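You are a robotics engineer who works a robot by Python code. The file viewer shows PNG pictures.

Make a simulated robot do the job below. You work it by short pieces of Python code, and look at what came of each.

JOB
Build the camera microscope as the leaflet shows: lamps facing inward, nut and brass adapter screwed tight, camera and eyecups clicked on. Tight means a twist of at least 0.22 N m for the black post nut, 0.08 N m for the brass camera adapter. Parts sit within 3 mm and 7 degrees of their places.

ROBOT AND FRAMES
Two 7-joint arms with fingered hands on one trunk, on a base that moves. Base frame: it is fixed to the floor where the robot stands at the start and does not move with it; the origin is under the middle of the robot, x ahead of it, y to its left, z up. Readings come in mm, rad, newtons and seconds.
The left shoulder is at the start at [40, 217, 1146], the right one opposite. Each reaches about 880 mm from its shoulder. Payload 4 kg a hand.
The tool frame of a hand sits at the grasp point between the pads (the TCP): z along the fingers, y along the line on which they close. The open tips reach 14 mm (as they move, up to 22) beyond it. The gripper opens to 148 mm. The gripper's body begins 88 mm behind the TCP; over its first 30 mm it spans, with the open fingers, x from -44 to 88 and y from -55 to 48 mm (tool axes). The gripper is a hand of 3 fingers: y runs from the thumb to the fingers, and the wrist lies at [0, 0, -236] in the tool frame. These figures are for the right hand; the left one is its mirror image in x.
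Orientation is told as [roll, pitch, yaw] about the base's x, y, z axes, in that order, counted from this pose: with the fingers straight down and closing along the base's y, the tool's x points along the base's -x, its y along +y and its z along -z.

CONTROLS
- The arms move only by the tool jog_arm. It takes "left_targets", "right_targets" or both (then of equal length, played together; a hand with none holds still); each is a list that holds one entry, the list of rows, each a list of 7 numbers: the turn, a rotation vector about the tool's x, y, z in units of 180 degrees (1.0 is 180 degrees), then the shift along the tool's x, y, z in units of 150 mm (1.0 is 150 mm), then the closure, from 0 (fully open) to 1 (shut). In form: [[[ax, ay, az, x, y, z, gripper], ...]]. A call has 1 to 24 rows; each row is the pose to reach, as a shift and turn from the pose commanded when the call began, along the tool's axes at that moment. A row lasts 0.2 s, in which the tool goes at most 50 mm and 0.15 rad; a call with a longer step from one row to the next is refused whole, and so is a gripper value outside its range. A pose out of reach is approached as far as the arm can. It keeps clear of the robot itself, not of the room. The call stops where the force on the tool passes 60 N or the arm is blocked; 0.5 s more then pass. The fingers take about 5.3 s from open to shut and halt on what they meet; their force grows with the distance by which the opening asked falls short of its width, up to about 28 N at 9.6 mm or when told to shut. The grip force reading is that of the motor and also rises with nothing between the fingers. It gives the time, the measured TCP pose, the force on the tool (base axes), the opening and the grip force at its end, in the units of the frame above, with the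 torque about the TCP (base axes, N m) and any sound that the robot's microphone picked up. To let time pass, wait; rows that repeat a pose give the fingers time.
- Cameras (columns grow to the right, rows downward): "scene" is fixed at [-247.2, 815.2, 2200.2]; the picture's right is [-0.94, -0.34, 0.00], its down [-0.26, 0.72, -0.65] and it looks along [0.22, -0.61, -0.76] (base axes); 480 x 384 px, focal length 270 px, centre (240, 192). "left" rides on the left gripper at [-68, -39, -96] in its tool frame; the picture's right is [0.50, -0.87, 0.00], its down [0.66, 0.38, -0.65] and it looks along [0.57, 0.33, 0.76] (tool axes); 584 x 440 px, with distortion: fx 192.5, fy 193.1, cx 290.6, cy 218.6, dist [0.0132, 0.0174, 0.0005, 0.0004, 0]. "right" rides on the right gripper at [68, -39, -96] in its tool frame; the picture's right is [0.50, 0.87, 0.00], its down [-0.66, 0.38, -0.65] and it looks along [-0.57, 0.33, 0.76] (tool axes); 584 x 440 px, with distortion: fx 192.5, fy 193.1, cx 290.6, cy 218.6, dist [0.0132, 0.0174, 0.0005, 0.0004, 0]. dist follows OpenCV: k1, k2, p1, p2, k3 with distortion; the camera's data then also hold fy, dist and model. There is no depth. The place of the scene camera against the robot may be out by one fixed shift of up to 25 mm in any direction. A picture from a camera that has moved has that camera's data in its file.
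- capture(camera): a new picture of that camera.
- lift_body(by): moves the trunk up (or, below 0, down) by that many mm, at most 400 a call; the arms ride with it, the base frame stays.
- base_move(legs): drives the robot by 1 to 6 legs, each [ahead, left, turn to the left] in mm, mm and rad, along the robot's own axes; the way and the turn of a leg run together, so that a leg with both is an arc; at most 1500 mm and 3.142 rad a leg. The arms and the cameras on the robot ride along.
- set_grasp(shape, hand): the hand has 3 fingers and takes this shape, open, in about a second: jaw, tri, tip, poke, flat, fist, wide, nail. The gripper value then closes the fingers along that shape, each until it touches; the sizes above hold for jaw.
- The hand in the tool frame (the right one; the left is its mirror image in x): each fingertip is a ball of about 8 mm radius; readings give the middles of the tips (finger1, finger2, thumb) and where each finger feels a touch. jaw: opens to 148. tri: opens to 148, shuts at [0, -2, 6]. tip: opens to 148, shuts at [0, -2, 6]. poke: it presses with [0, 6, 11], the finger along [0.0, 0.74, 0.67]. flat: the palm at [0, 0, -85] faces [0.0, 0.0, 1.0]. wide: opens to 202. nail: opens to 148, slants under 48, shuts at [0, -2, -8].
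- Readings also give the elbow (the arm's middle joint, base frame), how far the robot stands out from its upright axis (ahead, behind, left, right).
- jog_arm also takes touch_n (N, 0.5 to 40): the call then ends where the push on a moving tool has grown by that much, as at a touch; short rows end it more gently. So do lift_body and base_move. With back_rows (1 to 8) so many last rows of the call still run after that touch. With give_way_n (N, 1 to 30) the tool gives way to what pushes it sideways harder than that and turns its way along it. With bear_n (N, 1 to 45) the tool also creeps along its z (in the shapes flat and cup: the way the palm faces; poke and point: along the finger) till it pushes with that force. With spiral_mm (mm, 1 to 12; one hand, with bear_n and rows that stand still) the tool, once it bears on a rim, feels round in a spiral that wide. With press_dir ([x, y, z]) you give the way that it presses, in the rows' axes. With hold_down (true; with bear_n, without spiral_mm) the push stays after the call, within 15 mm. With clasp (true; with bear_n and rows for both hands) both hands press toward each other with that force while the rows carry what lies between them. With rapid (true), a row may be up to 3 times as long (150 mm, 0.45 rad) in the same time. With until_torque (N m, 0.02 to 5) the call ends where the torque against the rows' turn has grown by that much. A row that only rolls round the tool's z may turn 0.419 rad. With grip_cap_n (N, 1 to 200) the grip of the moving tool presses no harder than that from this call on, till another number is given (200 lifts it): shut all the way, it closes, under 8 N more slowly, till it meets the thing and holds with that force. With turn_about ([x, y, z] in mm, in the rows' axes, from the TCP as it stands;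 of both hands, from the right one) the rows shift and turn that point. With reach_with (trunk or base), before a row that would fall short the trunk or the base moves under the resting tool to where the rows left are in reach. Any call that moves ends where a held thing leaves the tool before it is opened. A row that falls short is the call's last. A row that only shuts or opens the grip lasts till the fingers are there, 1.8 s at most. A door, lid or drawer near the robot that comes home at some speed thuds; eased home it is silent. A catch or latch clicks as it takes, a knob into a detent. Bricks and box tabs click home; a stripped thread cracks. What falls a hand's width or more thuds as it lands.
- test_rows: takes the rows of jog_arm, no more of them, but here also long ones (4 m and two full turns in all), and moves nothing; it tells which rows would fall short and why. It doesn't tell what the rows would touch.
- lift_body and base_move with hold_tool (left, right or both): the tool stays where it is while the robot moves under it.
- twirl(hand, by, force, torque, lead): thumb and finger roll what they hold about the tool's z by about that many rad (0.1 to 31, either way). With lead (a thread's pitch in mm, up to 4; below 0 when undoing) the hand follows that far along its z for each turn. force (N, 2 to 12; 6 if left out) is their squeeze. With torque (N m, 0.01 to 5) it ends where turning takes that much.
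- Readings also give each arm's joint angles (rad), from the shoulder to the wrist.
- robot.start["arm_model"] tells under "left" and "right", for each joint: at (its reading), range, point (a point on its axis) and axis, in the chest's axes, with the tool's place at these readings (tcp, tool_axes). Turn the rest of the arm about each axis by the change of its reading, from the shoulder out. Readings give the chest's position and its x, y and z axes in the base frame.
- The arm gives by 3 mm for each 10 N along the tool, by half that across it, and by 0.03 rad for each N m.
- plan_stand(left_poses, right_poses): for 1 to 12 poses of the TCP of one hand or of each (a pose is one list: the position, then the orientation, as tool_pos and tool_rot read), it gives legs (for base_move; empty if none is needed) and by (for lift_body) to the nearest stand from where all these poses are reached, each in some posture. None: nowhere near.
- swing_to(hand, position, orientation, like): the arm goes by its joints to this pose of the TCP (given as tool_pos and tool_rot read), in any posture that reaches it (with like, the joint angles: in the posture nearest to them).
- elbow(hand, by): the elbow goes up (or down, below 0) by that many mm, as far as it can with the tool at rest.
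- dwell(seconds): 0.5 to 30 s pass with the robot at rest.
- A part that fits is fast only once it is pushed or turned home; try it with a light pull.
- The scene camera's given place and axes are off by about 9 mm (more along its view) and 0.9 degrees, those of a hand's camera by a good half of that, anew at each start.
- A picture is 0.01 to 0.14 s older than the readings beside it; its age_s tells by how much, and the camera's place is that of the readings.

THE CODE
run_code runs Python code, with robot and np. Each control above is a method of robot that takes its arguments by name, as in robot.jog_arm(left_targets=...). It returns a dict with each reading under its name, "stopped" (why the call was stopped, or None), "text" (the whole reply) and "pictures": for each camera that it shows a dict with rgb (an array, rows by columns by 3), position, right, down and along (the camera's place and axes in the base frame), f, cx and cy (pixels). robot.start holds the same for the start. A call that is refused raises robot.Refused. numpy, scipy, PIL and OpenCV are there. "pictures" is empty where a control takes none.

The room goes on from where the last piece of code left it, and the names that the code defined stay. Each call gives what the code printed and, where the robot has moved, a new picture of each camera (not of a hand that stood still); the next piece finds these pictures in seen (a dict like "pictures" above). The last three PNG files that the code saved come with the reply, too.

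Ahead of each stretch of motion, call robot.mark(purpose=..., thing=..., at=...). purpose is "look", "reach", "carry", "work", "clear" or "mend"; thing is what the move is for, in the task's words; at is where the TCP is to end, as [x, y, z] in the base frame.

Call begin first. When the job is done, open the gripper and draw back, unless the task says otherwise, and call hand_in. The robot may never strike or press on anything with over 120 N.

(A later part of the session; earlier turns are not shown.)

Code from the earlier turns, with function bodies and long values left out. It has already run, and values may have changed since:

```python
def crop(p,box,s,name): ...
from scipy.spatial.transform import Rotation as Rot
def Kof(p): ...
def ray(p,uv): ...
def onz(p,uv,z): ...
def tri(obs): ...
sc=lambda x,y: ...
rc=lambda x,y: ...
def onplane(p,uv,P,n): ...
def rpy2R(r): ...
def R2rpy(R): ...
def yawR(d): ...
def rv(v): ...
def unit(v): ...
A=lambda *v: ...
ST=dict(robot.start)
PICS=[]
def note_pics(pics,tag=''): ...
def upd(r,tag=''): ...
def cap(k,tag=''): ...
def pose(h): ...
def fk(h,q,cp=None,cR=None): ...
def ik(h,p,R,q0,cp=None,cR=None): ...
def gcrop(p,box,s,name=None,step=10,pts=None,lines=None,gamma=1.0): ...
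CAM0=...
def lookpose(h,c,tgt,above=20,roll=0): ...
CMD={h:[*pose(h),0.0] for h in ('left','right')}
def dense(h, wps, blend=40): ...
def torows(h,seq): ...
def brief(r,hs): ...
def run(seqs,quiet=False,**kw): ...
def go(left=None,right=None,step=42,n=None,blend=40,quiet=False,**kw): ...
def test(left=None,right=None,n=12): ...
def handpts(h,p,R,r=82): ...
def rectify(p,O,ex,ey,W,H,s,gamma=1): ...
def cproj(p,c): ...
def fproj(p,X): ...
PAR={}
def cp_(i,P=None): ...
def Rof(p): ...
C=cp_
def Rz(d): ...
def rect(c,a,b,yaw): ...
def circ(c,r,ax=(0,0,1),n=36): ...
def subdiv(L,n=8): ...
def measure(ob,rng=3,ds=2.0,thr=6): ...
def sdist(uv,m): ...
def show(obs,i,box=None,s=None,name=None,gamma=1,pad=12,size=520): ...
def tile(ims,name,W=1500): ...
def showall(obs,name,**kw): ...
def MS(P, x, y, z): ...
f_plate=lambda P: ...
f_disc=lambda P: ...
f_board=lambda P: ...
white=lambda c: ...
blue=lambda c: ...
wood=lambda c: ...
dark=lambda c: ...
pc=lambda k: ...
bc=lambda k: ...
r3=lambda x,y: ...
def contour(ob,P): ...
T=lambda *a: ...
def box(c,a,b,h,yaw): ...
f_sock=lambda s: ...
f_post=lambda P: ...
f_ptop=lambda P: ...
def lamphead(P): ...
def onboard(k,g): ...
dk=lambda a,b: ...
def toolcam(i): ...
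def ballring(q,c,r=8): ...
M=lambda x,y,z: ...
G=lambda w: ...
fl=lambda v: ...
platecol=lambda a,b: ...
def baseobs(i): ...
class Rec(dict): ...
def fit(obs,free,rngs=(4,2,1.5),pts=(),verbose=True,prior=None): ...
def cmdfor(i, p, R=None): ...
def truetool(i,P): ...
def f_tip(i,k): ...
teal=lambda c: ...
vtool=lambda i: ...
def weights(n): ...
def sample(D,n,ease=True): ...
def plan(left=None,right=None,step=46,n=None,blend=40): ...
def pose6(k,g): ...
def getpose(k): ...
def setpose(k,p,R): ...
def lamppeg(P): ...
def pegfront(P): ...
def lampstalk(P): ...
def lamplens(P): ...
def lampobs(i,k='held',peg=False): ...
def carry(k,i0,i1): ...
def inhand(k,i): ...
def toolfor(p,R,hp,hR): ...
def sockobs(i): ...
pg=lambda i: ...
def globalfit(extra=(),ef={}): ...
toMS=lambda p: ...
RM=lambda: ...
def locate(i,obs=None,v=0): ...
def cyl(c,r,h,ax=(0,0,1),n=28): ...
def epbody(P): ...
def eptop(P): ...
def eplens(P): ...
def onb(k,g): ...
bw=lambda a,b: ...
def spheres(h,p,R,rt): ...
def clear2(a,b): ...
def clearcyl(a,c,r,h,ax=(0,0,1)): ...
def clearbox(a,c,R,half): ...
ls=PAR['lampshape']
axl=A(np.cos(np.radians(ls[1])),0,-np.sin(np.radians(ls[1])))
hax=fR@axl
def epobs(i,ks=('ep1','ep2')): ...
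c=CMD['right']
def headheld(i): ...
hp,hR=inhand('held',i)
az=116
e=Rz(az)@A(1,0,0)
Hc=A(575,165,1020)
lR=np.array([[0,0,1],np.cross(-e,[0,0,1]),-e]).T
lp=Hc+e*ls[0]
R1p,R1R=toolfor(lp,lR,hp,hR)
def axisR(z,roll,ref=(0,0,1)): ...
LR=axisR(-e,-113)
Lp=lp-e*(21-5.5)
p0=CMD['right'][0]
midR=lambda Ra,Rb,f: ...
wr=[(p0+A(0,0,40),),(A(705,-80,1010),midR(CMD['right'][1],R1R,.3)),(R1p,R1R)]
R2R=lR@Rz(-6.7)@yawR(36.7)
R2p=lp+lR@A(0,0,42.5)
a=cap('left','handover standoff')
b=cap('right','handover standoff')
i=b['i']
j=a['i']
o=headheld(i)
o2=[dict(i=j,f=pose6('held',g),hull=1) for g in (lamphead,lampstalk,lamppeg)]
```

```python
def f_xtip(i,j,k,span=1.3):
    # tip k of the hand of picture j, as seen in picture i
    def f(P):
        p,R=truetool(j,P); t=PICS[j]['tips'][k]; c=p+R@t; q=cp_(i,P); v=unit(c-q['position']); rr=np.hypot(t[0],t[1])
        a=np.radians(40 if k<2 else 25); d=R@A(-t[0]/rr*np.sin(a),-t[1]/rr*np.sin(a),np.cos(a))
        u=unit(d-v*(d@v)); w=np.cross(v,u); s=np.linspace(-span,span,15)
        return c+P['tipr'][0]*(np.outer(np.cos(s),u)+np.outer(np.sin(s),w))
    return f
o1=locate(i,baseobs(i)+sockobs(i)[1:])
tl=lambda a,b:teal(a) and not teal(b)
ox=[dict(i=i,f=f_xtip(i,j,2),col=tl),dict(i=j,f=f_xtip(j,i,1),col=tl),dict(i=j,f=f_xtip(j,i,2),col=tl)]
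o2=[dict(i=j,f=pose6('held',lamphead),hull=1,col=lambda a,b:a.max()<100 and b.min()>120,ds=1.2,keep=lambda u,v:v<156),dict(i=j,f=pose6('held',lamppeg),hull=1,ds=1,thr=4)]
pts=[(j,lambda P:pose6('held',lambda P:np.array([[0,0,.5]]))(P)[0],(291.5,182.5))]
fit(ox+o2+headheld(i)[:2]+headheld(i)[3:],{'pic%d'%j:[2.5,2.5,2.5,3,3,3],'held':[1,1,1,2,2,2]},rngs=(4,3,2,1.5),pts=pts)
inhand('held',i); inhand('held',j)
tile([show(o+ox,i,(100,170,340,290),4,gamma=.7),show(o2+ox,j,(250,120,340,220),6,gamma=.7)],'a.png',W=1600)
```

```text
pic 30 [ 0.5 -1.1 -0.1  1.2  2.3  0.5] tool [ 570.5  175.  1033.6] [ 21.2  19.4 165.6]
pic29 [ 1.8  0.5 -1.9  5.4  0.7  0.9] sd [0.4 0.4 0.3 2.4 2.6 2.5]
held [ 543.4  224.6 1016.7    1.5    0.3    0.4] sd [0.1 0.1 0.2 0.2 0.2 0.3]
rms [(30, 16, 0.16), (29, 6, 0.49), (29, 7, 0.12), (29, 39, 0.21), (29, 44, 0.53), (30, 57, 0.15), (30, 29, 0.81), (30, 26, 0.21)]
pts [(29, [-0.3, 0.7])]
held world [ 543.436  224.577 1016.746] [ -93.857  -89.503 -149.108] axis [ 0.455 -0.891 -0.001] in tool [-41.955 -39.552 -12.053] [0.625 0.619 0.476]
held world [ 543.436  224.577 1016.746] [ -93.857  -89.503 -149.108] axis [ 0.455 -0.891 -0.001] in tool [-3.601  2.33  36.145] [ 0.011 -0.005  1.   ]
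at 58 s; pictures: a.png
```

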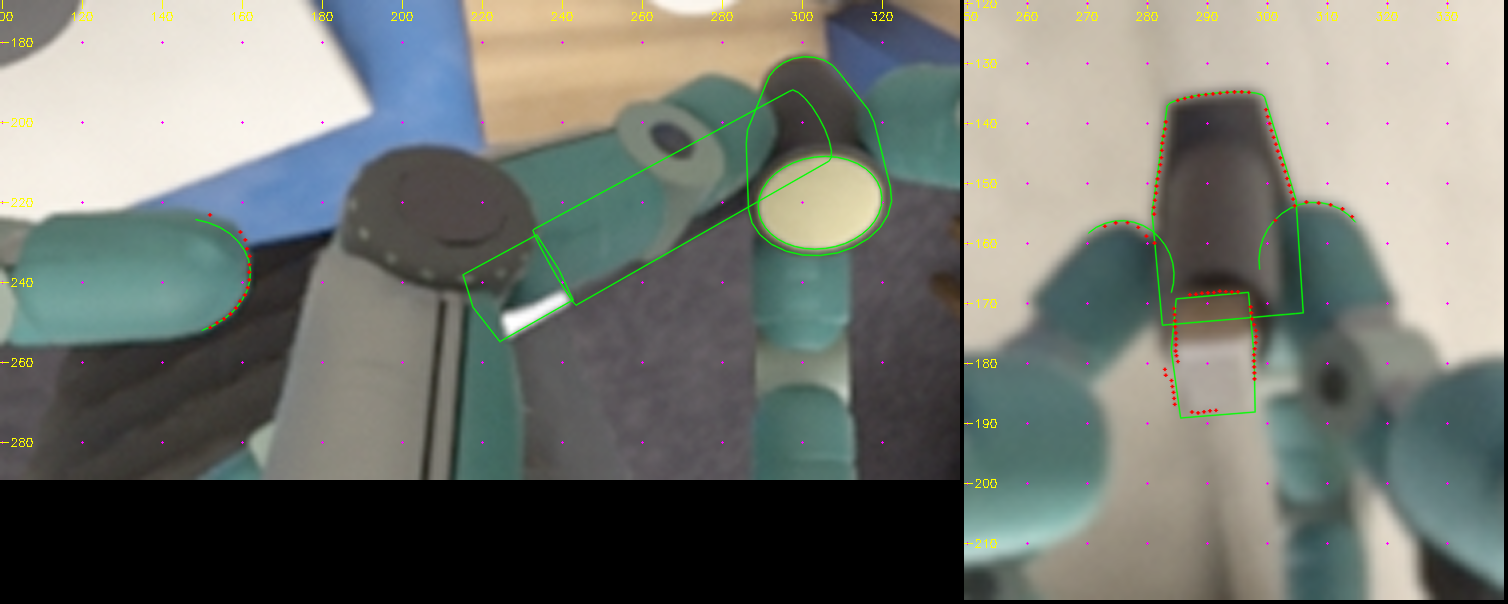

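```python
c=CMD['left']; seq=[(c[0]+c[1]@A(-3.4*f,1.0*f,z),c[1],c[2]) for f,z in ((.5,8),(1,22),(1,36),(1,46),(1,51.3))]
r=run({'left':seq},touch_n=4)
i0,j0=i,j
a=cap('left','handover in'); b=cap('right','handover in'); i=b['i']; j=a['i']
PAR['pic%d'%i]=PAR['pic%d'%i0].copy(); PAR['pic%d'%j]=PAR['pic%d'%j0].copy(); locate(i,baseobs(i)+sockobs(i)[1:]); carry('held',i0,i)
o2=[dict(i=j,f=pose6('held',lamphead),hull=1,col=lambda a,b:a.max()<100 and b.min()>120,ds=1.2),dict(i=j,f=pose6('held',lamppeg),hull=1,ds=1,thr=4)]
fit(o2,{'pic%d'%j:[1,1,1,2,2,2]},rngs=(4,3,2,1.5),prior={'pic%d'%j:PAR['pic%d'%j0]}); inhand('held',j)
tile([show(headheld(i),i,(160,170,340,290),4,gamma=.7),show(o2,j,(240,140,350,260),6,gamma=.7)],'a.png',W=1600)
```

```text
t 60.3 stopped: None
left [551.9, 210.6, 1015.5] [  89.    66.7 -154.4] F [0.1, 1.2, -0.2] T [0.04, -0.02, 0.0] w 32.9 gf 0.0 [[-22.1, 11.7, 6.7], [20.7, 12.7, 6.0], [0.2, -24.2, 5.5]]
   right_touch : [[10.9, 5.7, 4.1], [-11.8, 5.5, 5.0], [0.6, -10.5, 5.1]]
   left joints allow a turn about the tool's z of : [3.665, -2.443]
pic 31 left handover in
pic 32 right handover in
pic 32 [ 1.3 -1.1 -0.7  0.5  1.  -0.5] tool [ 571.1  174.4 1034.4] [ 21.1  19.3 165.4]
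pic31 [ 0.5  0.6 -1.3  5.3  0.8  1.5] sd [0.2 0.2 0.4 1.9 1.6 1.7]
rms [(31, 51, 0.15), (31, 79, 0.3)]
held world [ 544.116  224.065 1017.709] [-112.355  -89.455 -130.701] axis [ 0.453 -0.891 -0.004] in tool [  1.586   1.26  -14.269] [ 0.01  -0.004  1.   ]
at 60 s; pictures: scene, left, a.png
```

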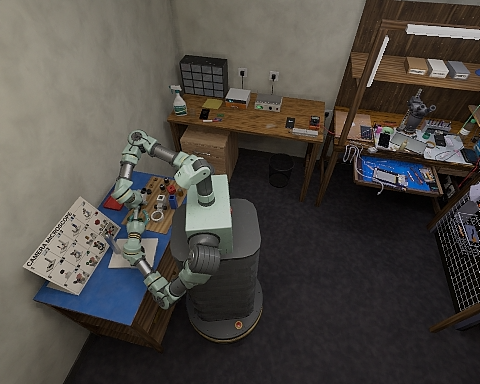

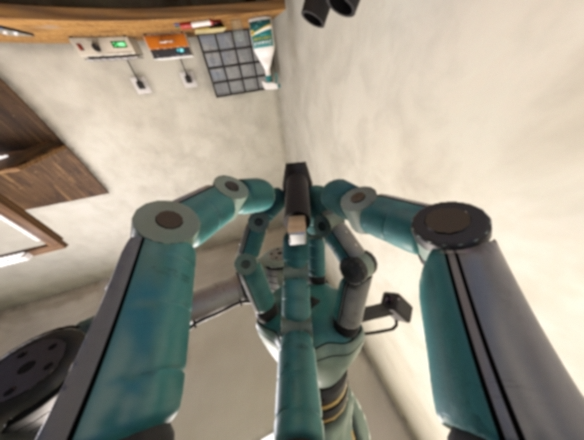

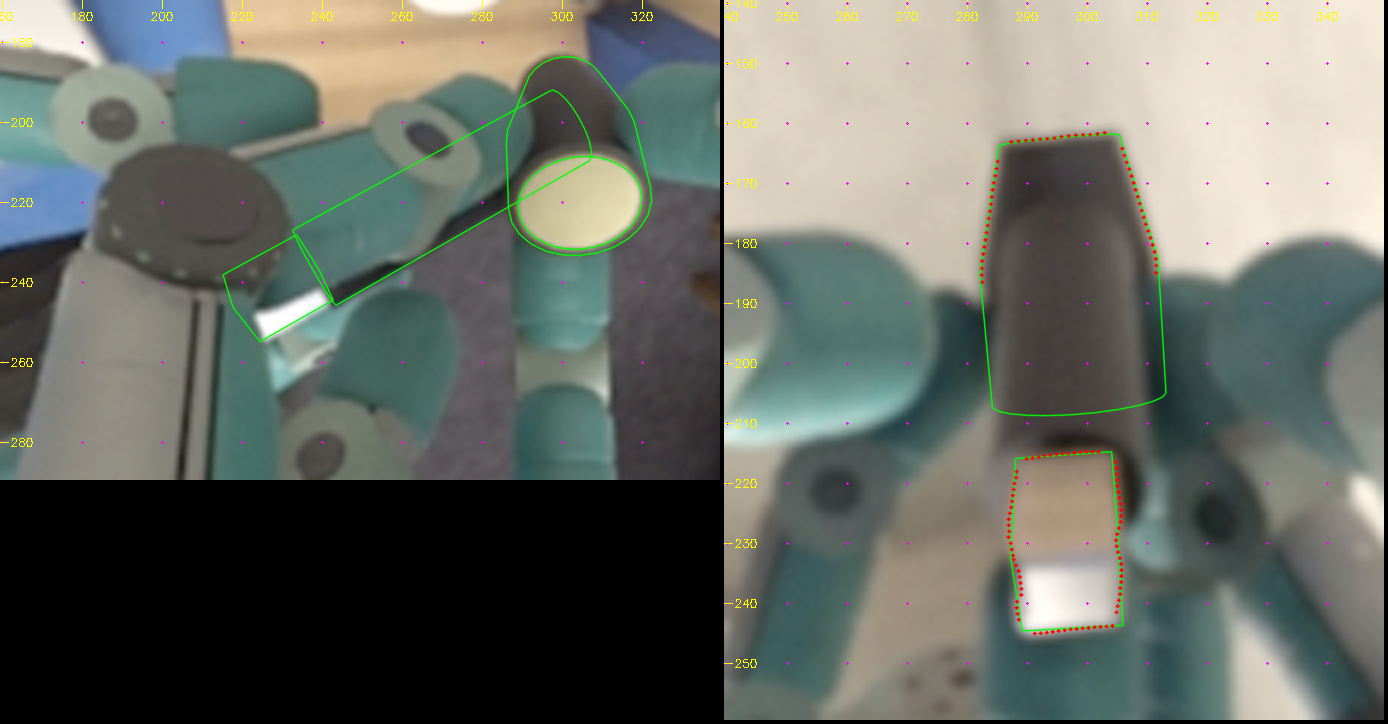

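```python
c=CMD['left']; p=c[0]+c[1]@A(1.5,0,1.6)
r=run({'left':[(p,c[1],c[2]),(p,c[1],1.0)]},grip_cap_n=10)
i0,j0=i,j
a=cap('left','both hold'); j=a['i']; PAR['pic%d'%j]=PAR['pic%d'%j0].copy()
o2=[dict(i=j,f=pose6('held',lamphead),hull=1,col=lambda a,b:a.max()<100 and b.min()>120,ds=1.2),dict(i=j,f=pose6('held',lamppeg),hull=1,ds=1,thr=4)]
fit(o2,{'held':[2,2,2,2,2,2]},rngs=(4,3,2,1.5)); inhand('held',j)
show(o2,j,(240,140,350,260),6,'a.png',gamma=.7);pass
```

```text
t 61.8 stopped: None
left [552.4, 208.3, 1017.0] [  89.    66.7 -154.4] F [-1.0, -1.4, 0.8] T [-0.03, 0.02, -0.03] w 13.4 gf 9.6 [[-12.1, 6.7, 5.1], [10.8, 6.6, 5.1], [-0.3, -13.0, 4.8]]
   left_touch : [[-7.5, 4.7, 4.1], [7.3, 2.7, 4.9], [-0.2, -8.4, 5.3]]
   right_touch : [[10.5, 6.1, 4.5], [-11.3, 5.8, 4.6], [0.6, -10.8, 4.4]]
   left joints allow a turn about the tool's z of : [3.665, -2.443]
pic 33 left both hold
held [ 544.7  223.9 1016.6   -0.4    0.6   -0.6] sd [0.2 0.6 0.6 0.1 0.4 0.7]
rms [(33, 50, 0.17), (33, 82, 0.22)]
held world [ 544.699  223.929 1016.632] [ 11.25  -89.652 105.29 ] axis [ 0.447 -0.895  0.006] in tool [ -0.367   0.202 -17.535] [0.014 0.006 1.   ]
at 62 s; pictures: scene, left, a.png
```

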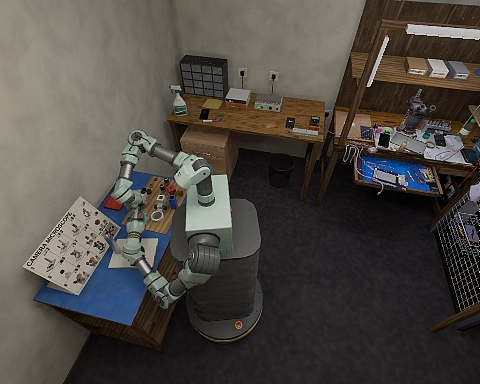

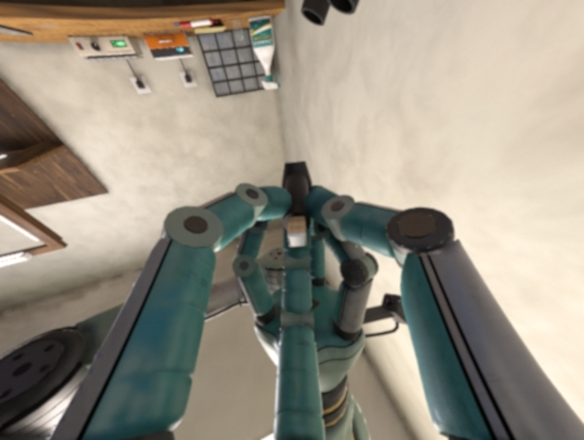

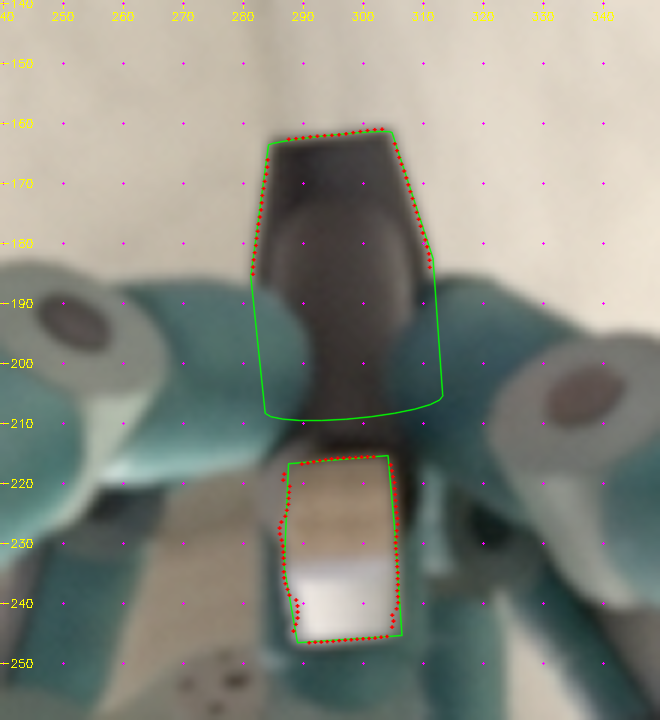

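```python
r=go(right=[(None,None,G(38))],n=1)
j0=j; a=cap('left','left holds'); j=a['i']; PAR['pic%d'%j]=PAR['pic%d'%j0].copy()
lheld=lambda j:[dict(i=j,f=pose6('held',lamphead),hull=1,col=lambda a,b:a.max()<100 and b.min()>120,ds=1.2),dict(i=j,f=pose6('held',lamppeg),hull=1,ds=1,thr=4)]
o2=lheld(j); fit(o2,{'held':[2,2,2,6,6,3]},rngs=(7,4,3,2,1.5)); hpL,hRL=inhand('held',j)
im=show(o2,j,(240,140,350,260),6,'a.png',gamma=.7)
lp,lR=getpose('held'); Hc=lp+lR@A(0,0,ls[0])
R2R=lR@Rz(-6.7)@yawR(36.7); R2p=lp+lR@A(0,0,43.5)-R2R@A(0,1.5,0)
off=CMD['right'][0]-vtool(32)[0]; c=CMD['right']
wr=[(c[0]-c[1][:,2]*38,None,G(40))]
for f in (.25,.5,.75,1):
    Rm=midR(c[1],R2R,f); wr.append((Hc+off-Rm[:,2]*(62 if f<1 else 48),Rm,G(49)))
sq=plan(right=wr,blend=12,step=44)['right']; Ls=spheres('left',*vtool(j),13)
print(len(sq),[clear2(spheres('right',p-off,R,(1-g)*74+7),Ls)[0] for p,R,g in sq])
print([clearcyl(spheres('right',p-off,R,(1-g)*74+7),Hc-lR@axl*11.7,11.8,33.7,lR@axl)[0] for p,R,g in sq])
```

```text
t 63.0 stopped: None
right [569.6, 173.2, 1034.4] [ 21.   19.4 165.4] F [-0.2, -1.7, 0.4] T [0.01, 0.0, 0.0] w 37.2 gf 0.0 [[22.8, 13.1, 5.9], [-22.3, 12.7, 6.0], [0.1, -27.4, 5.7]]
   left_mean force : [0.4, -0.55, 0.09]
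   left_touch : [[-6.8, 4.6, 5.5], [6.8, 3.1, 4.6], [-0.2, -7.7, 4.9]]
   right_mean force : [-0.03, 0.42, -0.33]
   right joints allow a turn about the tool's z of : [3.491, -3.142]
pic 34 left left holds
held [ 544.6  224.7 1016.2   -0.5    0.7   -1. ] sd [0.2 0.6 0.6 0.1 0.4 0.8]
rms [(34, 47, 0.16), (34, 79, 0.21)]
held world [ 544.563  224.673 1016.183] [ 45.342 -89.264  71.106] axis [ 0.445 -0.895  0.009] in tool [ -0.634   0.033 -17.808] [0.016 0.01  1.   ]
20 [7.1, 9.5, 14.2, 19.9, 26.3, 33.2, 39.2, 44.4, 49.9, 55.7, 60.0, 63.4, 67.5, 72.2, 74.0, 72.9, 72.2, 71.7, 71.6, 71.5]
[5.2, 17.7, 24.8, 25.6, 27.2, 29.8, 30.1, 29.3, 29.7, 31.4, 32.5, 33.3, 35.4, 38.8, 37.5, 32.6, 29.6, 28.6, 28.6, 28.8]
at 63 s; pictures: scene, right, a.png
```

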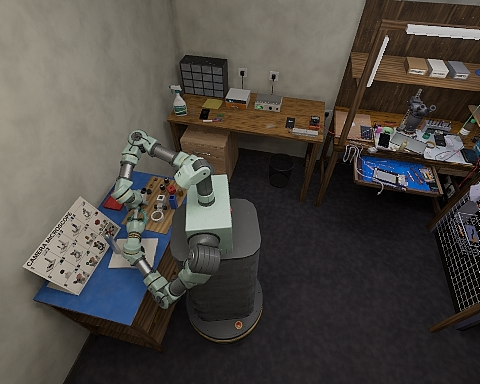

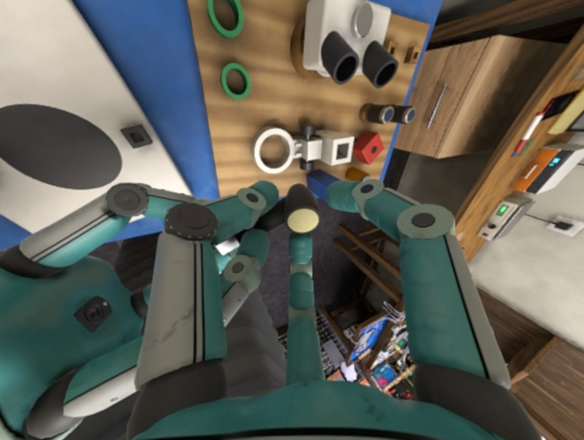

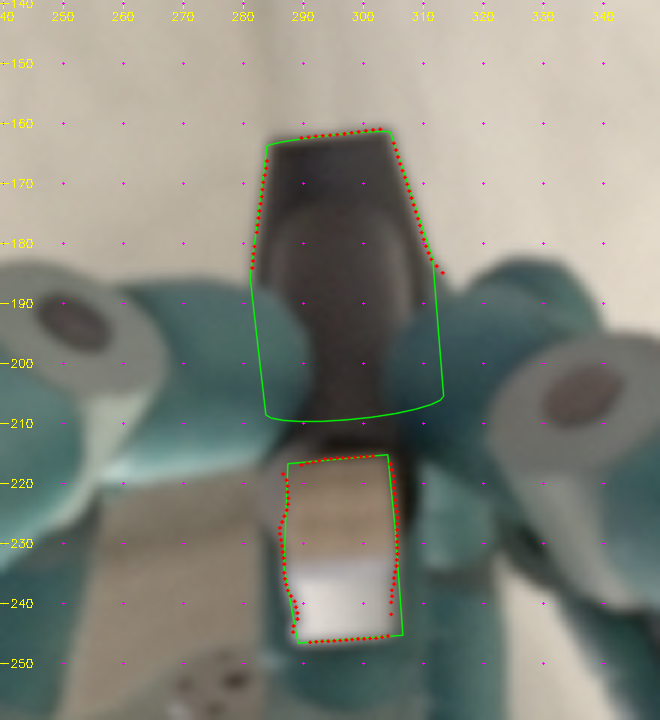

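```python
r=run({'right':sq})
j0=j; a=cap('left','R standoff2'); b=cap('right','R standoff2'); i=b['i']; j=a['i']; PAR['pic%d'%j]=PAR['pic%d'%j0].copy(); carry('held',j0,j)
ox=[dict(i=j,f=f_xtip(j,i,k),col=tl) for k in (0,1,2)]
o=[dict(i=i,f=pose6('held',g),hull=1,ds=1.5,thr=4) for g in (lamphead,lampstalk)]
tile([show(o,i,(240,110,360,240),6,gamma=.7),show(lheld(j)+ox,j,(240,100,350,260),5,gamma=.7)],'a.png',W=1600); inhand('held',i);pass
```

```text
t 67.4 stopped: None
right [595.2, 120.6, 1016.5] [ -89.2  -60.3 -154.6] F [0.6, -0.4, -0.4] T [-0.01, -0.01, 0.01] w 48.3 gf 0.1 [[28.5, 16.0, 6.3], [-28.6, 16.0, 6.1], [0.2, -32.9, 5.8]]
   left_touch : [[-6.8, 4.0, 4.7], [6.2, 2.5, 5.0], [0.0, -8.3, 5.1]]
   right joints allow a turn about the tool's z of : [5.061, -1.396]
pic 35 left R standoff2
pic 36 right R standoff2
held world [ 544.565  224.664 1016.173] [ 46.123 -89.265  70.317] axis [ 0.445 -0.895  0.009] in tool [ -0.829   0.205 114.264] [ 0.001 -0.006 -1.   ]
at 67 s; pictures: scene, right, a.png
```

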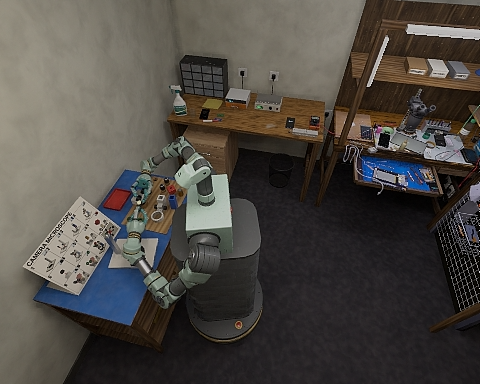

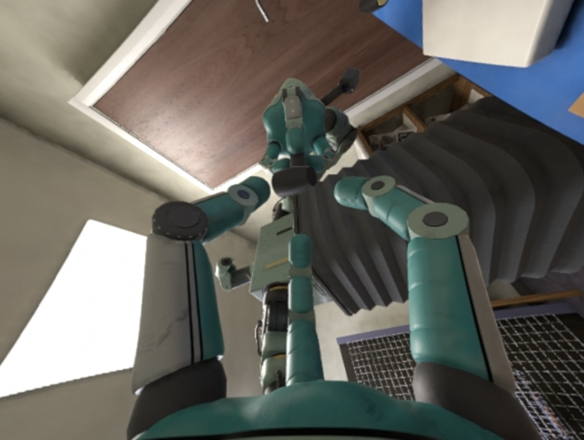

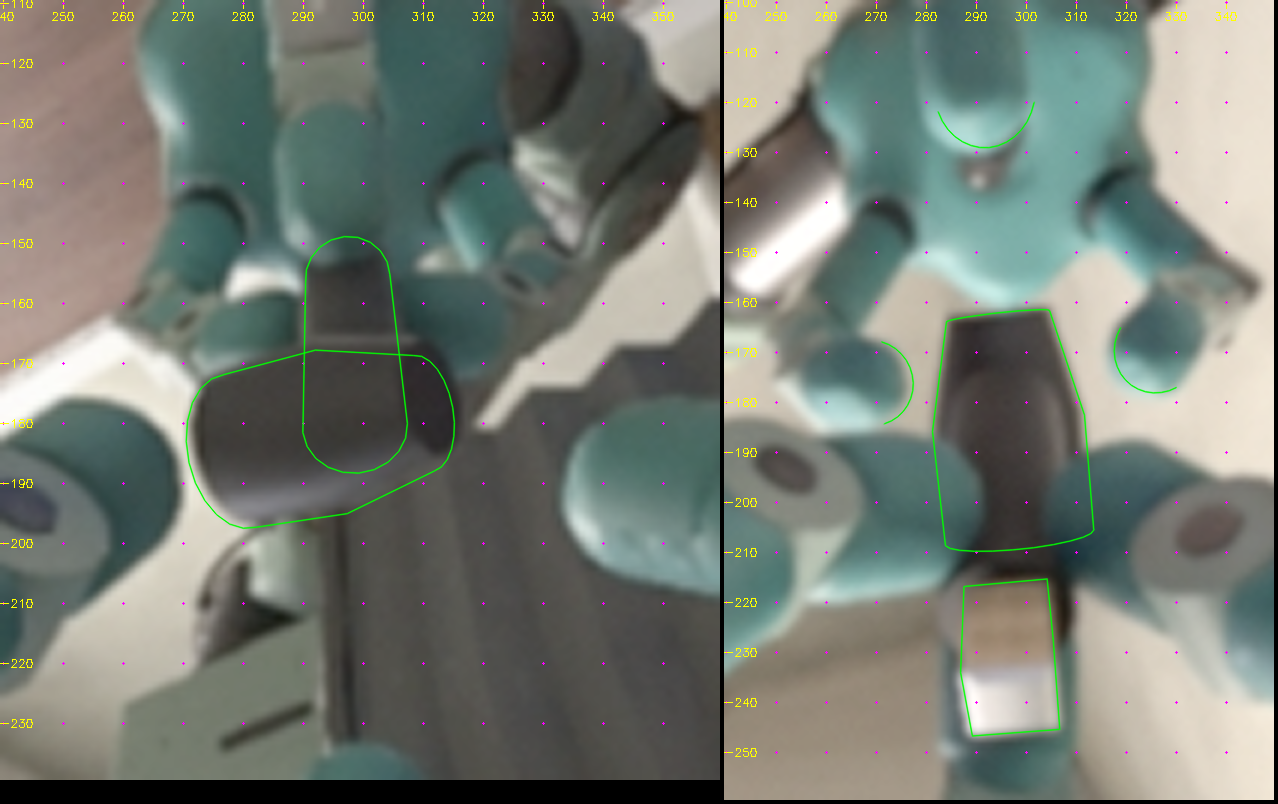

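```python
fit(o[:1]+ox[1:],{'pic%d'%i:[2,2,2,2,2,2]},rngs=(3,2,1.5)); h_,_=inhand('held',i)
c=CMD['right']; d=h_-A(0,1.2,44.5)
r=run({'right':[(c[0]+c[1]@A(d[0],d[1],d[2]*f),c[1],c[2]) for f in (.12,.35,.62,.85,.96,1)]})
i0=i; b=cap('right','R in2'); i=b['i']; PAR['pic%d'%i]=PAR['pic%d'%i0].copy()
o=[dict(i=i,f=pose6('held',g),hull=1,ds=1.5,thr=4) for g in (lamphead,lampstalk)]
fit(o[:1],{'pic%d'%i:[1.5,1.5,1.5,2,2,2]},rngs=(3,2,1.5),prior={'pic%d'%i:PAR['pic%d'%i0]}); h_,_=inhand('held',i)
d=h_-A(0,1.2,44.5); print(d)
show(o,i,(230,140,370,280),6,'a.png',gamma=.7)
if np.abs(d).max()<3 and not r['stopped']:
    c=CMD['right']; p=c[0]+c[1]@(d*.8); r=run({'right':[(p,c[1],G(42)),(p,c[1],1.0)]},grip_cap_n=9)
```

```text
pic36 [-0.3  1.2  0.8  0.7 -1.1 -1.2] sd [0.3 0.4 0.3 1.9 1.9 1.9]
rms [(36, 82, 0.48), (35, 7, 0.51), (35, 7, 0.22)]
held world [ 544.565  224.664 1016.173] [ 46.123 -89.265  70.317] axis [ 0.445 -0.895  0.009] in tool [  0.61    0.091 114.423] [ 0.    -0.007 -1.   ]
t 69.2 stopped: None
right [564.8, 183.4, 1015.6] [ -89.4  -60.4 -154.6] F [0.9, 0.0, -0.4] T [-0.02, 0.03, -0.01] w 48.3 gf 0.1 [[28.5, 16.0, 6.3], [-28.6, 16.0, 6.1], [0.2, -32.9, 5.8]]
   left_touch : [[-7.1, 3.2, 5.7], [7.8, 2.9, 5.5], [0.0, -7.8, 5.1]]
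   right joints allow a turn about the tool's z of : [4.887, -1.745]
pic 37 right R in2
pic37 [-0.7  2.2  3.1  1.  -1.2 -0.7] sd [0.2 0.2 0.4 2.  2.  2. ]
rms [(37, 116, 0.37)]
held world [ 544.565  224.664 1016.173] [ 46.123 -89.265  70.317] axis [ 0.445 -0.895  0.009] in tool [ 1.669  0.324 43.398] [-0.    -0.009 -1.   ]
[ 1.669 -0.876 -1.102]
t 72.0 stopped: None
right [566.1, 184.3, 1016.6] [ -89.4  -60.4 -154.6] F [0.4, 0.3, 0.9] T [0.0, 0.0, -0.02] w 12.1 gf 9.9 [[11.1, 5.6, 4.9], [-13.7, 8.0, 4.8], [-0.1, -11.8, 5.4]]
   left_touch : [[-6.6, 3.5, 6.4], [6.8, 2.5, 5.6], [0.8, -8.0, 4.3]]
   right_touch : [[6.2, 3.6, 4.7], [-8.1, 5.8, 5.4], [-0.1, -5.3, 4.1]]
   right joints allow a turn about the tool's z of : [4.887, -1.745]
at 72 s; pictures: scene, right, a.png
```

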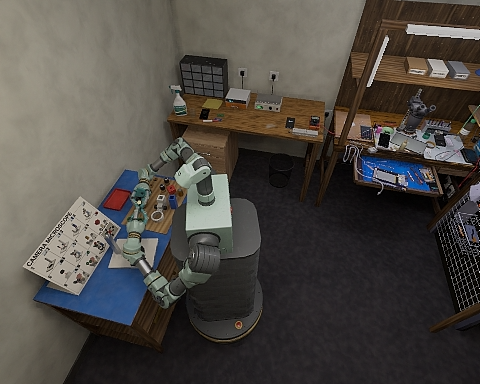

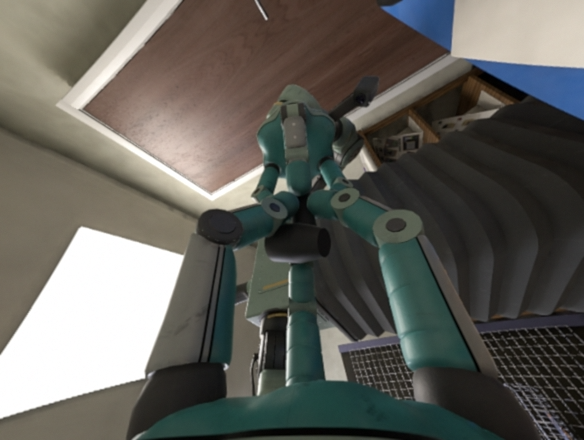

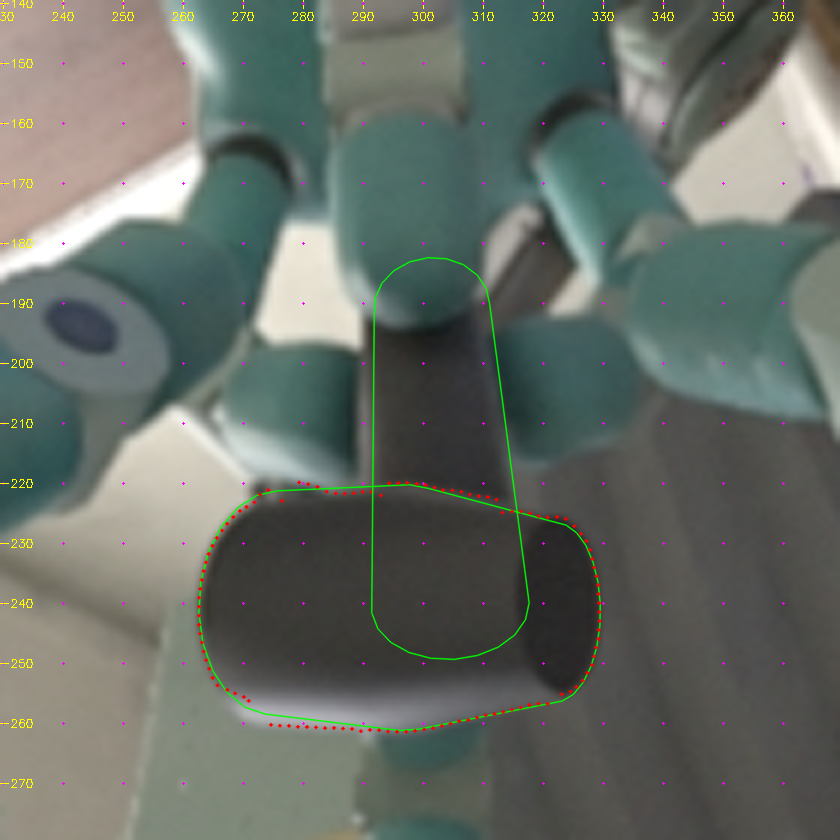

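```python
r=go(left=[(None,None,G(36))],n=1); print(ST['right_touch'])
hp=A(-1,1,44.5); hR=(Rz(-6.7)@yawR(36.7)).T
sR=M(PAR['sock'][0],-PAR['sock'][1],0)
tp,tR=toolfor(sR+A(0,0,13+11),Rz(112),hp,hR); print(tp,np.degrees(R2rpy(tR)))
robot.mark(purpose='carry',thing='second lamp to the near socket',at=fl(tp-A(0,0,24)))
pL,RL=lookpose('left',M(-50,350,245),M(25,0,160),above=6)
cl=CMD['left']; cr=CMD['right']
sl=plan(left=[(cl[0]+e*110,cl[1],G(90)),(pL,RL,0.)],step=44)['left']
sr=plan(right=[(A(572,240,1000),midR(cr[1],tR,.75)),(tp+A(0,0,45),tR),(tp+A(0,-1,0),tR)],step=44)['right']
n=max(len(sl),len(sr)+4); sl=sl+[sl[-1]]*(n-len(sl)); sr=[tuple(cr)]*(n-len(sr))+sr
print(n,[clear2(spheres('right',p,R,13),spheres('left',p2,R2,min((1-g2)*74+7,25+3*k)))[0] for k,((p,R,g),(p2,R2,g2)) in enumerate(zip(sr,sl))])
r=run({'left':sl,'right':sr})
a=cap('left','lampA over socket'); b=cap('right','lampA over socket'); i=b['i']; j=a['i']
o1=locate(i); o3=locate(j,baseobs(j)[1:]+sockobs(j)+[dict(i=j,f=f_post,hull=1)])
p,R=vtool(i); setpose('held',p+R@hp,R@hR)
o=[dict(i=i,f=pose6('held',lamphead),hull=1,ds=1.5,thr=4,w=.4),dict(i=i,f=pose6('held',lampstalk),hull=1,ds=1,thr=3,keep=lambda u,v:v<192),dict(i=i,f=pose6('held',lamppeg),hull=1,ds=1,keep=lambda u,v:v<184)]
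o2=[dict(i=j,f=pose6('held',g),hull=1,ds=1) for g in (lamphead,lampstalk,lamppeg)]
tile([show(o+o1,i,(255,140,350,280),6,gamma=.6),show(o2+o3,j,(235,125,305,200),10,gamma=.7)],'a.png')
```

```text
t 73.2 stopped: None
left [552.4, 208.8, 1017.0] [  89.    66.9 -154.3] F [0.3, -0.1, 1.6] T [-0.03, -0.01, -0.02] w 35.0 gf 0.0 [[-21.8, 13.3, 6.0], [21.0, 12.7, 5.9], [0.3, -24.8, 6.8]]
   left_mean force : [-0.44, -0.35, -0.4]
   right_mean force : [0.15, 0.22, 0.25]
   right_touch : [[6.1, 4.0, 5.3], [-8.3, 5.6, 5.0], [-0.4, -5.9, 5.5]]
   left joints allow a turn about the tool's z of : [3.665, -2.443]
[[6.1, 4.0, 5.3], [-8.3, 5.6, 5.0], [-0.4, -5.9, 5.5]]
[573.954 282.515 869.435] [  0.   0. 142.]
20 [12.6, 31.1, 62.6, 101.2, 134.0, 160.6, 185.3, 208.7, 232.1, 255.5, 273.5, 282.0, 282.1, 269.5, 254.2, 228.6, 203.3, 188.5, 186.0, 184.5]
t 78.5 stopped: None
left [448.4, 559.4, 1026.7] [ 23.8  35.  162.1] F [-0.2, -0.3, 0.2] T [0.0, 0.01, -0.01] w 148.1 gf 0.0 [[-70.8, 41.1, 5.9], [71.4, 41.3, 6.6], [-0.2, -81.3, 5.4]]
right [571.7, 280.9, 868.4] [ -0.2  -0.4 141.8] F [-0.1, -0.7, 0.3] T [-0.04, 0.02, -0.01] w 13.1 gf 9.2 [[11.1, 5.6, 4.9], [-13.7, 8.0, 4.8], [-0.1, -11.8, 5.4]]
   right_touch : [[6.1, 4.2, 5.4], [-7.8, 5.6, 4.5], [0.8, -5.9, 5.4]]
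   left joints allow a turn about the tool's z of : [4.189, -2.443]
   right joints allow a turn about the tool's z of : [3.142, -3.665]
pic 38 left lampA over socket
pic 39 right lampA over socket
pic 39 [ 1.   2.3 -0.9  0.  -0.2  0.2] tool [572.1 282.3 870.1] [ -0.2  -0.3 141.8]
pic 38 [ 0.9 -1.5 -1.1 -0.5  2.6  0.7] tool [ 447.9  561.7 1026.9] [ 23.9  35.2 162.3]
at 79 s; pictures: scene, right, left, a.png
```

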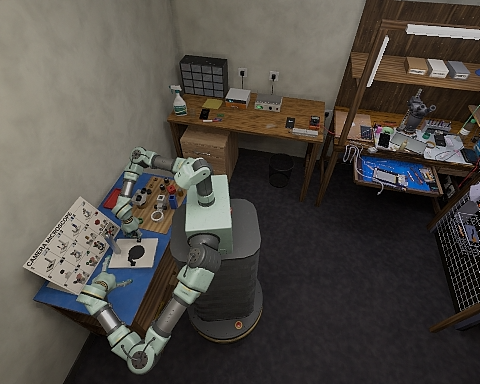

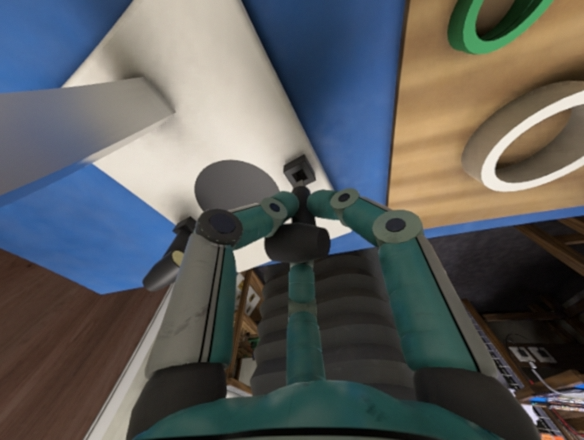

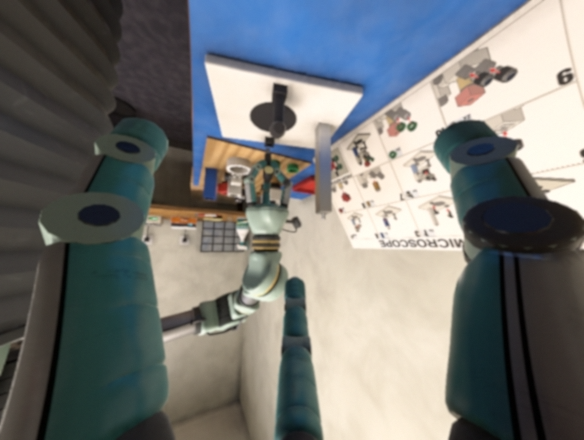

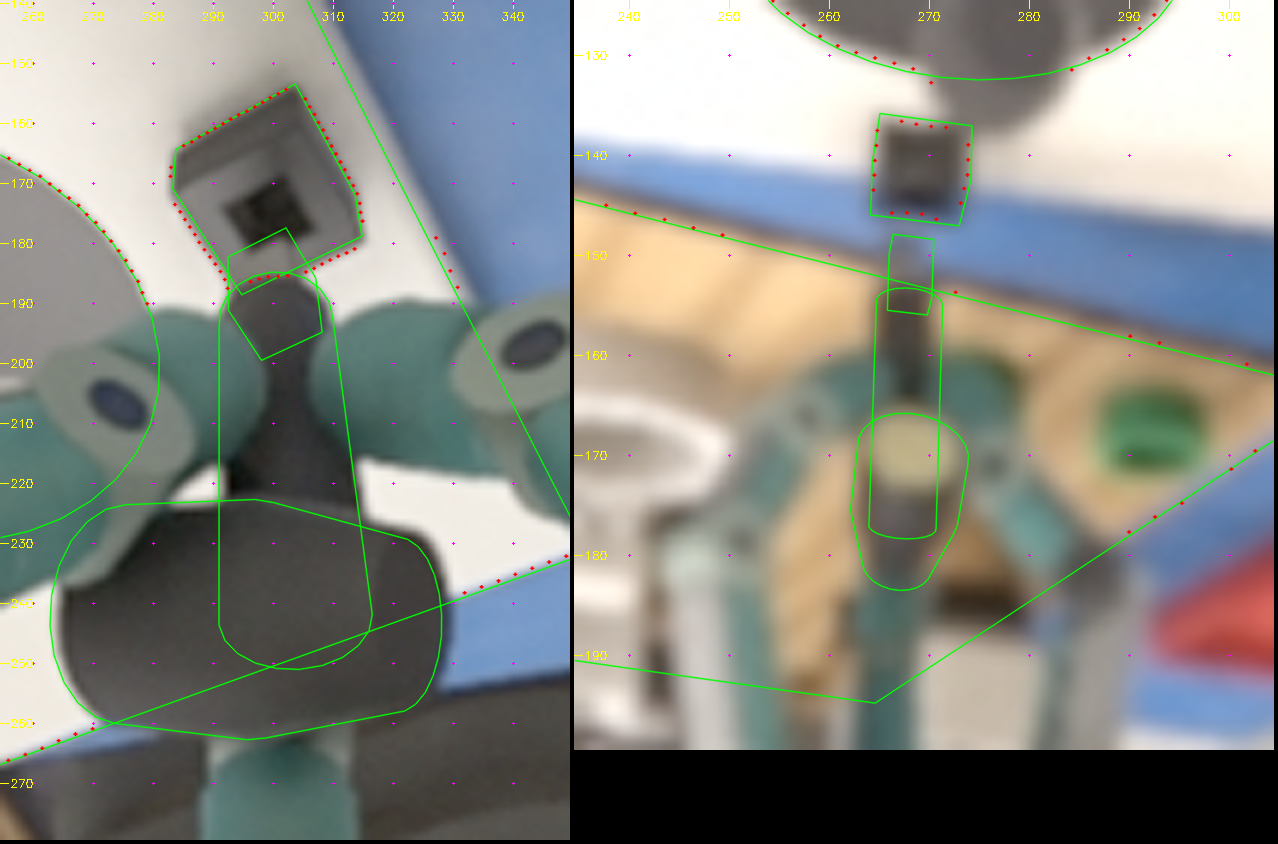

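```python
fit(o+o2[1:2],{'held':[1,1,2,2,2,4]},rngs=(3,2,1.5)); inhand('held',i); m=toMS(getpose('held')[0]); print(m)
d=RM()@A(PAR['sock'][0]-m[0],-PAR['sock'][1]-m[1],0); dy=112-Rot.from_matrix(getpose('held')[1]).as_euler('xyz',degrees=True)[2]; print(d,dy)
assert np.abs(d).max()<4 and abs(dy)<6
c=CMD['right']
r=run({'right':[(c[0]+d-A(0,0,z),Rz(dy*.7)@c[1],1.) for z in (5,10,14,18,21,24,26,28,30)]},touch_n=4)
a=cap('left','lampA in'); b=cap('right','lampA in'); print(vtool(i)[0],vtool(b['i'])[0])
tile([gcrop(b,(255,140,350,280),6,gamma=.6),gcrop(a,(235,115,305,190),10,gamma=.7)],'a.png')
```

```text
held [569.6 282.8 826.1   2.1  -1.8   3.6] sd [0.2 0.1 0.3 0.3 0.3 1.8]
rms [(39, 102, 0.44), (39, 24, 0.14), (39, 12, 0.21), (38, 40, 0.61)]
held world [569.558 282.777 826.107] [  1.902  -2.258 115.394] axis [ 0.047 -0.021  0.999] in tool [-2.131  1.412 44.04 ] [ 0.045 -0.017 -0.999]
[-17.006 -70.308  25.172]
[ 2.992 -0.434  0.   ] -3.394274607860538
t 80.7 stopped: stopped in row 8 (right hand): the force on the tool changed by as much as was asked; the commanded pose now lies on the row's line, as far along as the tool got
right [575.5, 281.8, 846.3] [ -0.1  -0.1 139.2] F [-0.7, -0.7, 2.6] T [0.03, 0.01, 0.01] w 13.3 gf 8.7 [[11.1, 5.6, 4.9], [-13.7, 8.0, 4.8], [-0.1, -11.8, 5.4]]
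   right_touch : [[5.9, 4.2, 4.7], [-7.6, 5.4, 4.8], [-0.2, -5.3, 5.7]]
   right joints allow a turn about the tool's z of : [3.142, -3.665]
   stopped in row 8 (right hand) : the force on the tool changed by as much as was asked; the commanded pose now lies on the row's line, as far along as the tool got
pic 40 left lampA in
pic 41 right lampA in
[572.15  282.293 870.143] [575.793 282.837 845.212]
at 81 s; pictures: scene, right, a.png
```

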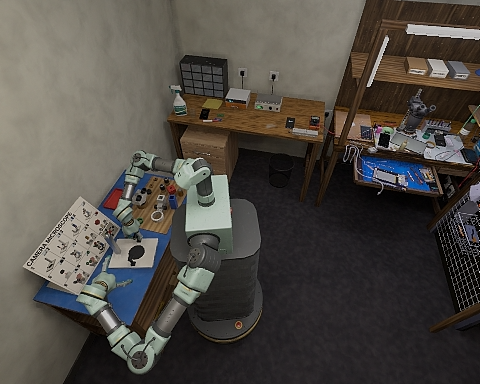

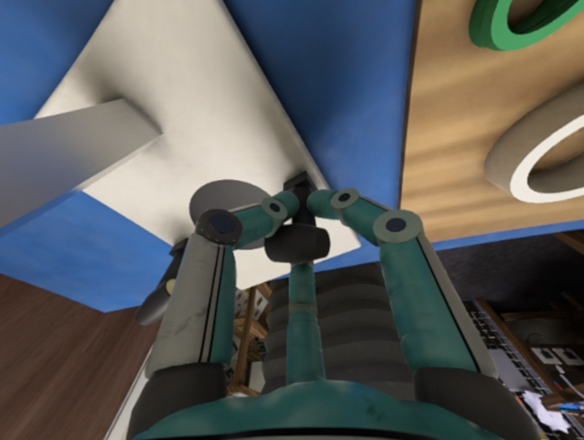

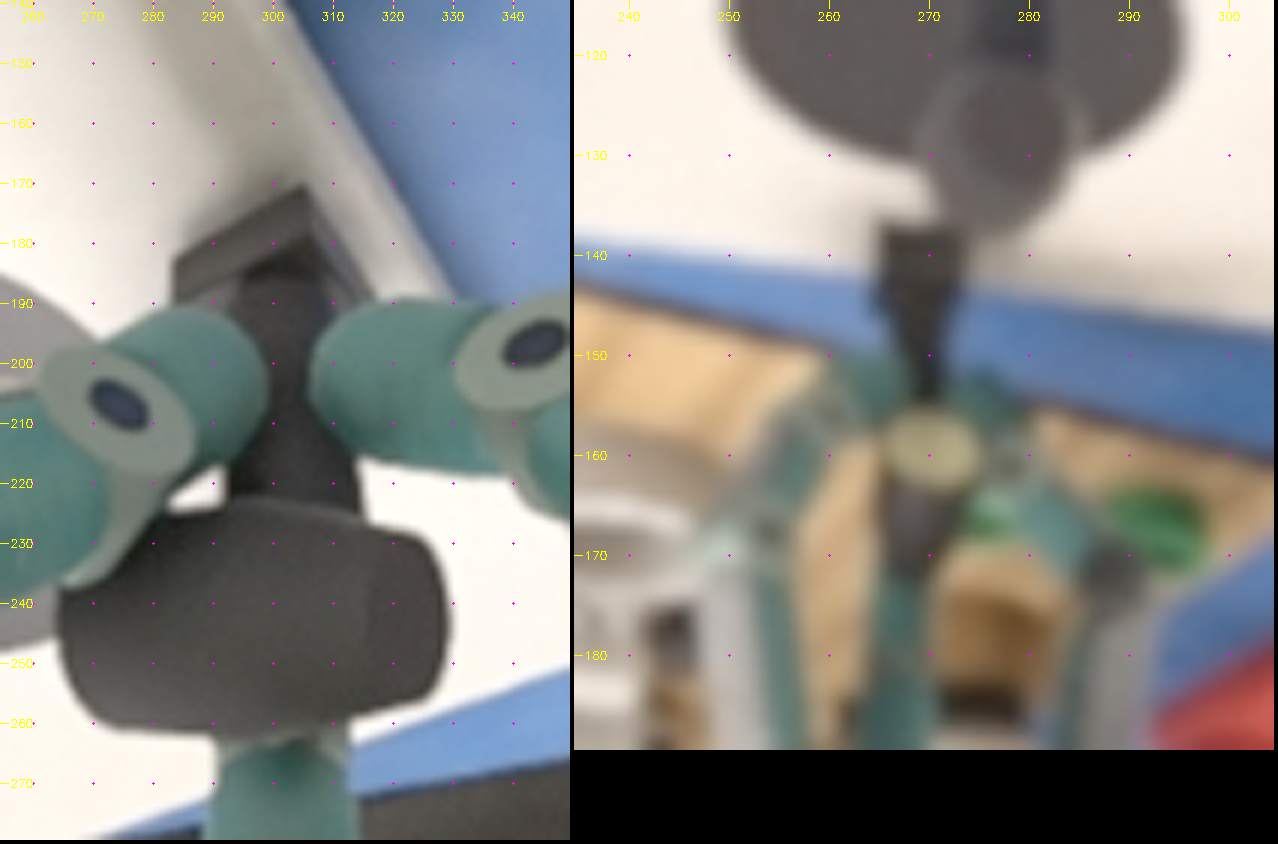

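```python
ZB=PAR['board'][2]
print([onz(C(1),rc(*u),886).round(1) for u in [(612,282),(700,293),(668,363),(587,348)]])
print([onz(C(9),u,866.5).round(1) for u in [(312,222),(331.5,230.5),(319.5,244.5),(301,237)]])
PAR['blue']=A(510.8,-12.2,-22,36,98,26); PAR['white']=A(587.1,-0.7,101,40,78,26); PAR['ring']=A(100,39,30,21)
yb=np.array([onz(C(1),rc(*u),886) for u in [(612,282),(700,293),(668,363),(587,348)]]); v=yb[1]-yb[0]+yb[2]-yb[3]; PAR['blue'][2]=np.degrees(np.arctan2(v[1],v[0]))-90
sq_box=lambda k:(lambda P:box((0,0,0),P[k][3],P[k][3],P[k][4],0)); sq_top=lambda k:(lambda P:rect((0,0,P[k][4]),P[k][3],P[k][3],0)); sq_hole=lambda k:(lambda P:rect((0,0,P[k][4]),P[k][5],P[k][5],0))
ring_o=lambda P:circ((P['ring'][0],0,P['ring'][3]),P['ring'][1]); ring_i=lambda P:circ((P['ring'][0],0,P['ring'][3]),P['ring'][2])
bl=lambda a,b:a[2]>a[0]+15 and a[2]>a[1]+10 and (wood(b) or abs(b[0]-b[2])<14) and not teal(b)
OBL=[dict(i=i,f=onboard('blue',sq_box('blue')),hull=1,col=bl) for i in (1,3,9,11,26,38)]+[dict(i=i,f=onboard('blue',g('blue')),col=lambda a,b:blue(a) and a.sum()>b.sum()+40) for i in (1,3,9,11) for g in (sq_top,sq_hole)]
wh=lambda a,b:a.min()>150 and a.sum()>b.sum()+60
OW=[dict(i=i,f=onboard('white',g),col=wh,ds=1.5) for i in (1,3,9,30,32) for g in (sq_top('white'),sq_hole('white'),ring_o,ring_i)]+[dict(i=i,f=onboard('white',g),col=wh,ds=1.5) for i in (11,12,17) for g in (sq_top('white'),sq_hole('white'))]
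fit(OBL+OW,{'blue':[4,4,8,3,4,3],'white':[4,4,8,3,4,3],'ring':[5,3,3,4]},rngs=(3,2,1.2),verbose=2)
showall(OBL,'a.png',size=480); showall(OW,'b.png',size=480)
tile([gcrop(PICS[30],(240,110,400,200),8),gcrop(PICS[38],(195,150,270,210),8),gcrop(PICS[19],(0,255,180,400),4)],'c.png')
```

```text
[array([502.2, -33.8, 886. ]), array([489.7,  -2.2, 886. ]), array([524. ,   8.7, 886. ]), array([533.8, -24.2, 886. ])]
[array([610.3, -16.1, 866.5]), array([570.1, -22.5, 866.5]), array([561.1,  17.2, 866.5]), array([601.3,  23.3, 866.5])]
blue [511.9 -12.8  19.4  35.8 100.2  23.8] sd [0.1 0.1 0.4 0.1 0.1 0.2]
white [587.   -0.3 101.4  42.6  79.9  24.1] sd [0.1 0.1 0.1 0.1 0.  0.1]
ring [99.9 37.4 27.9 25. ] sd [0.1 0.1 0.1 0.1]
at 81 s; pictures: a.png, b.png, c.png
```

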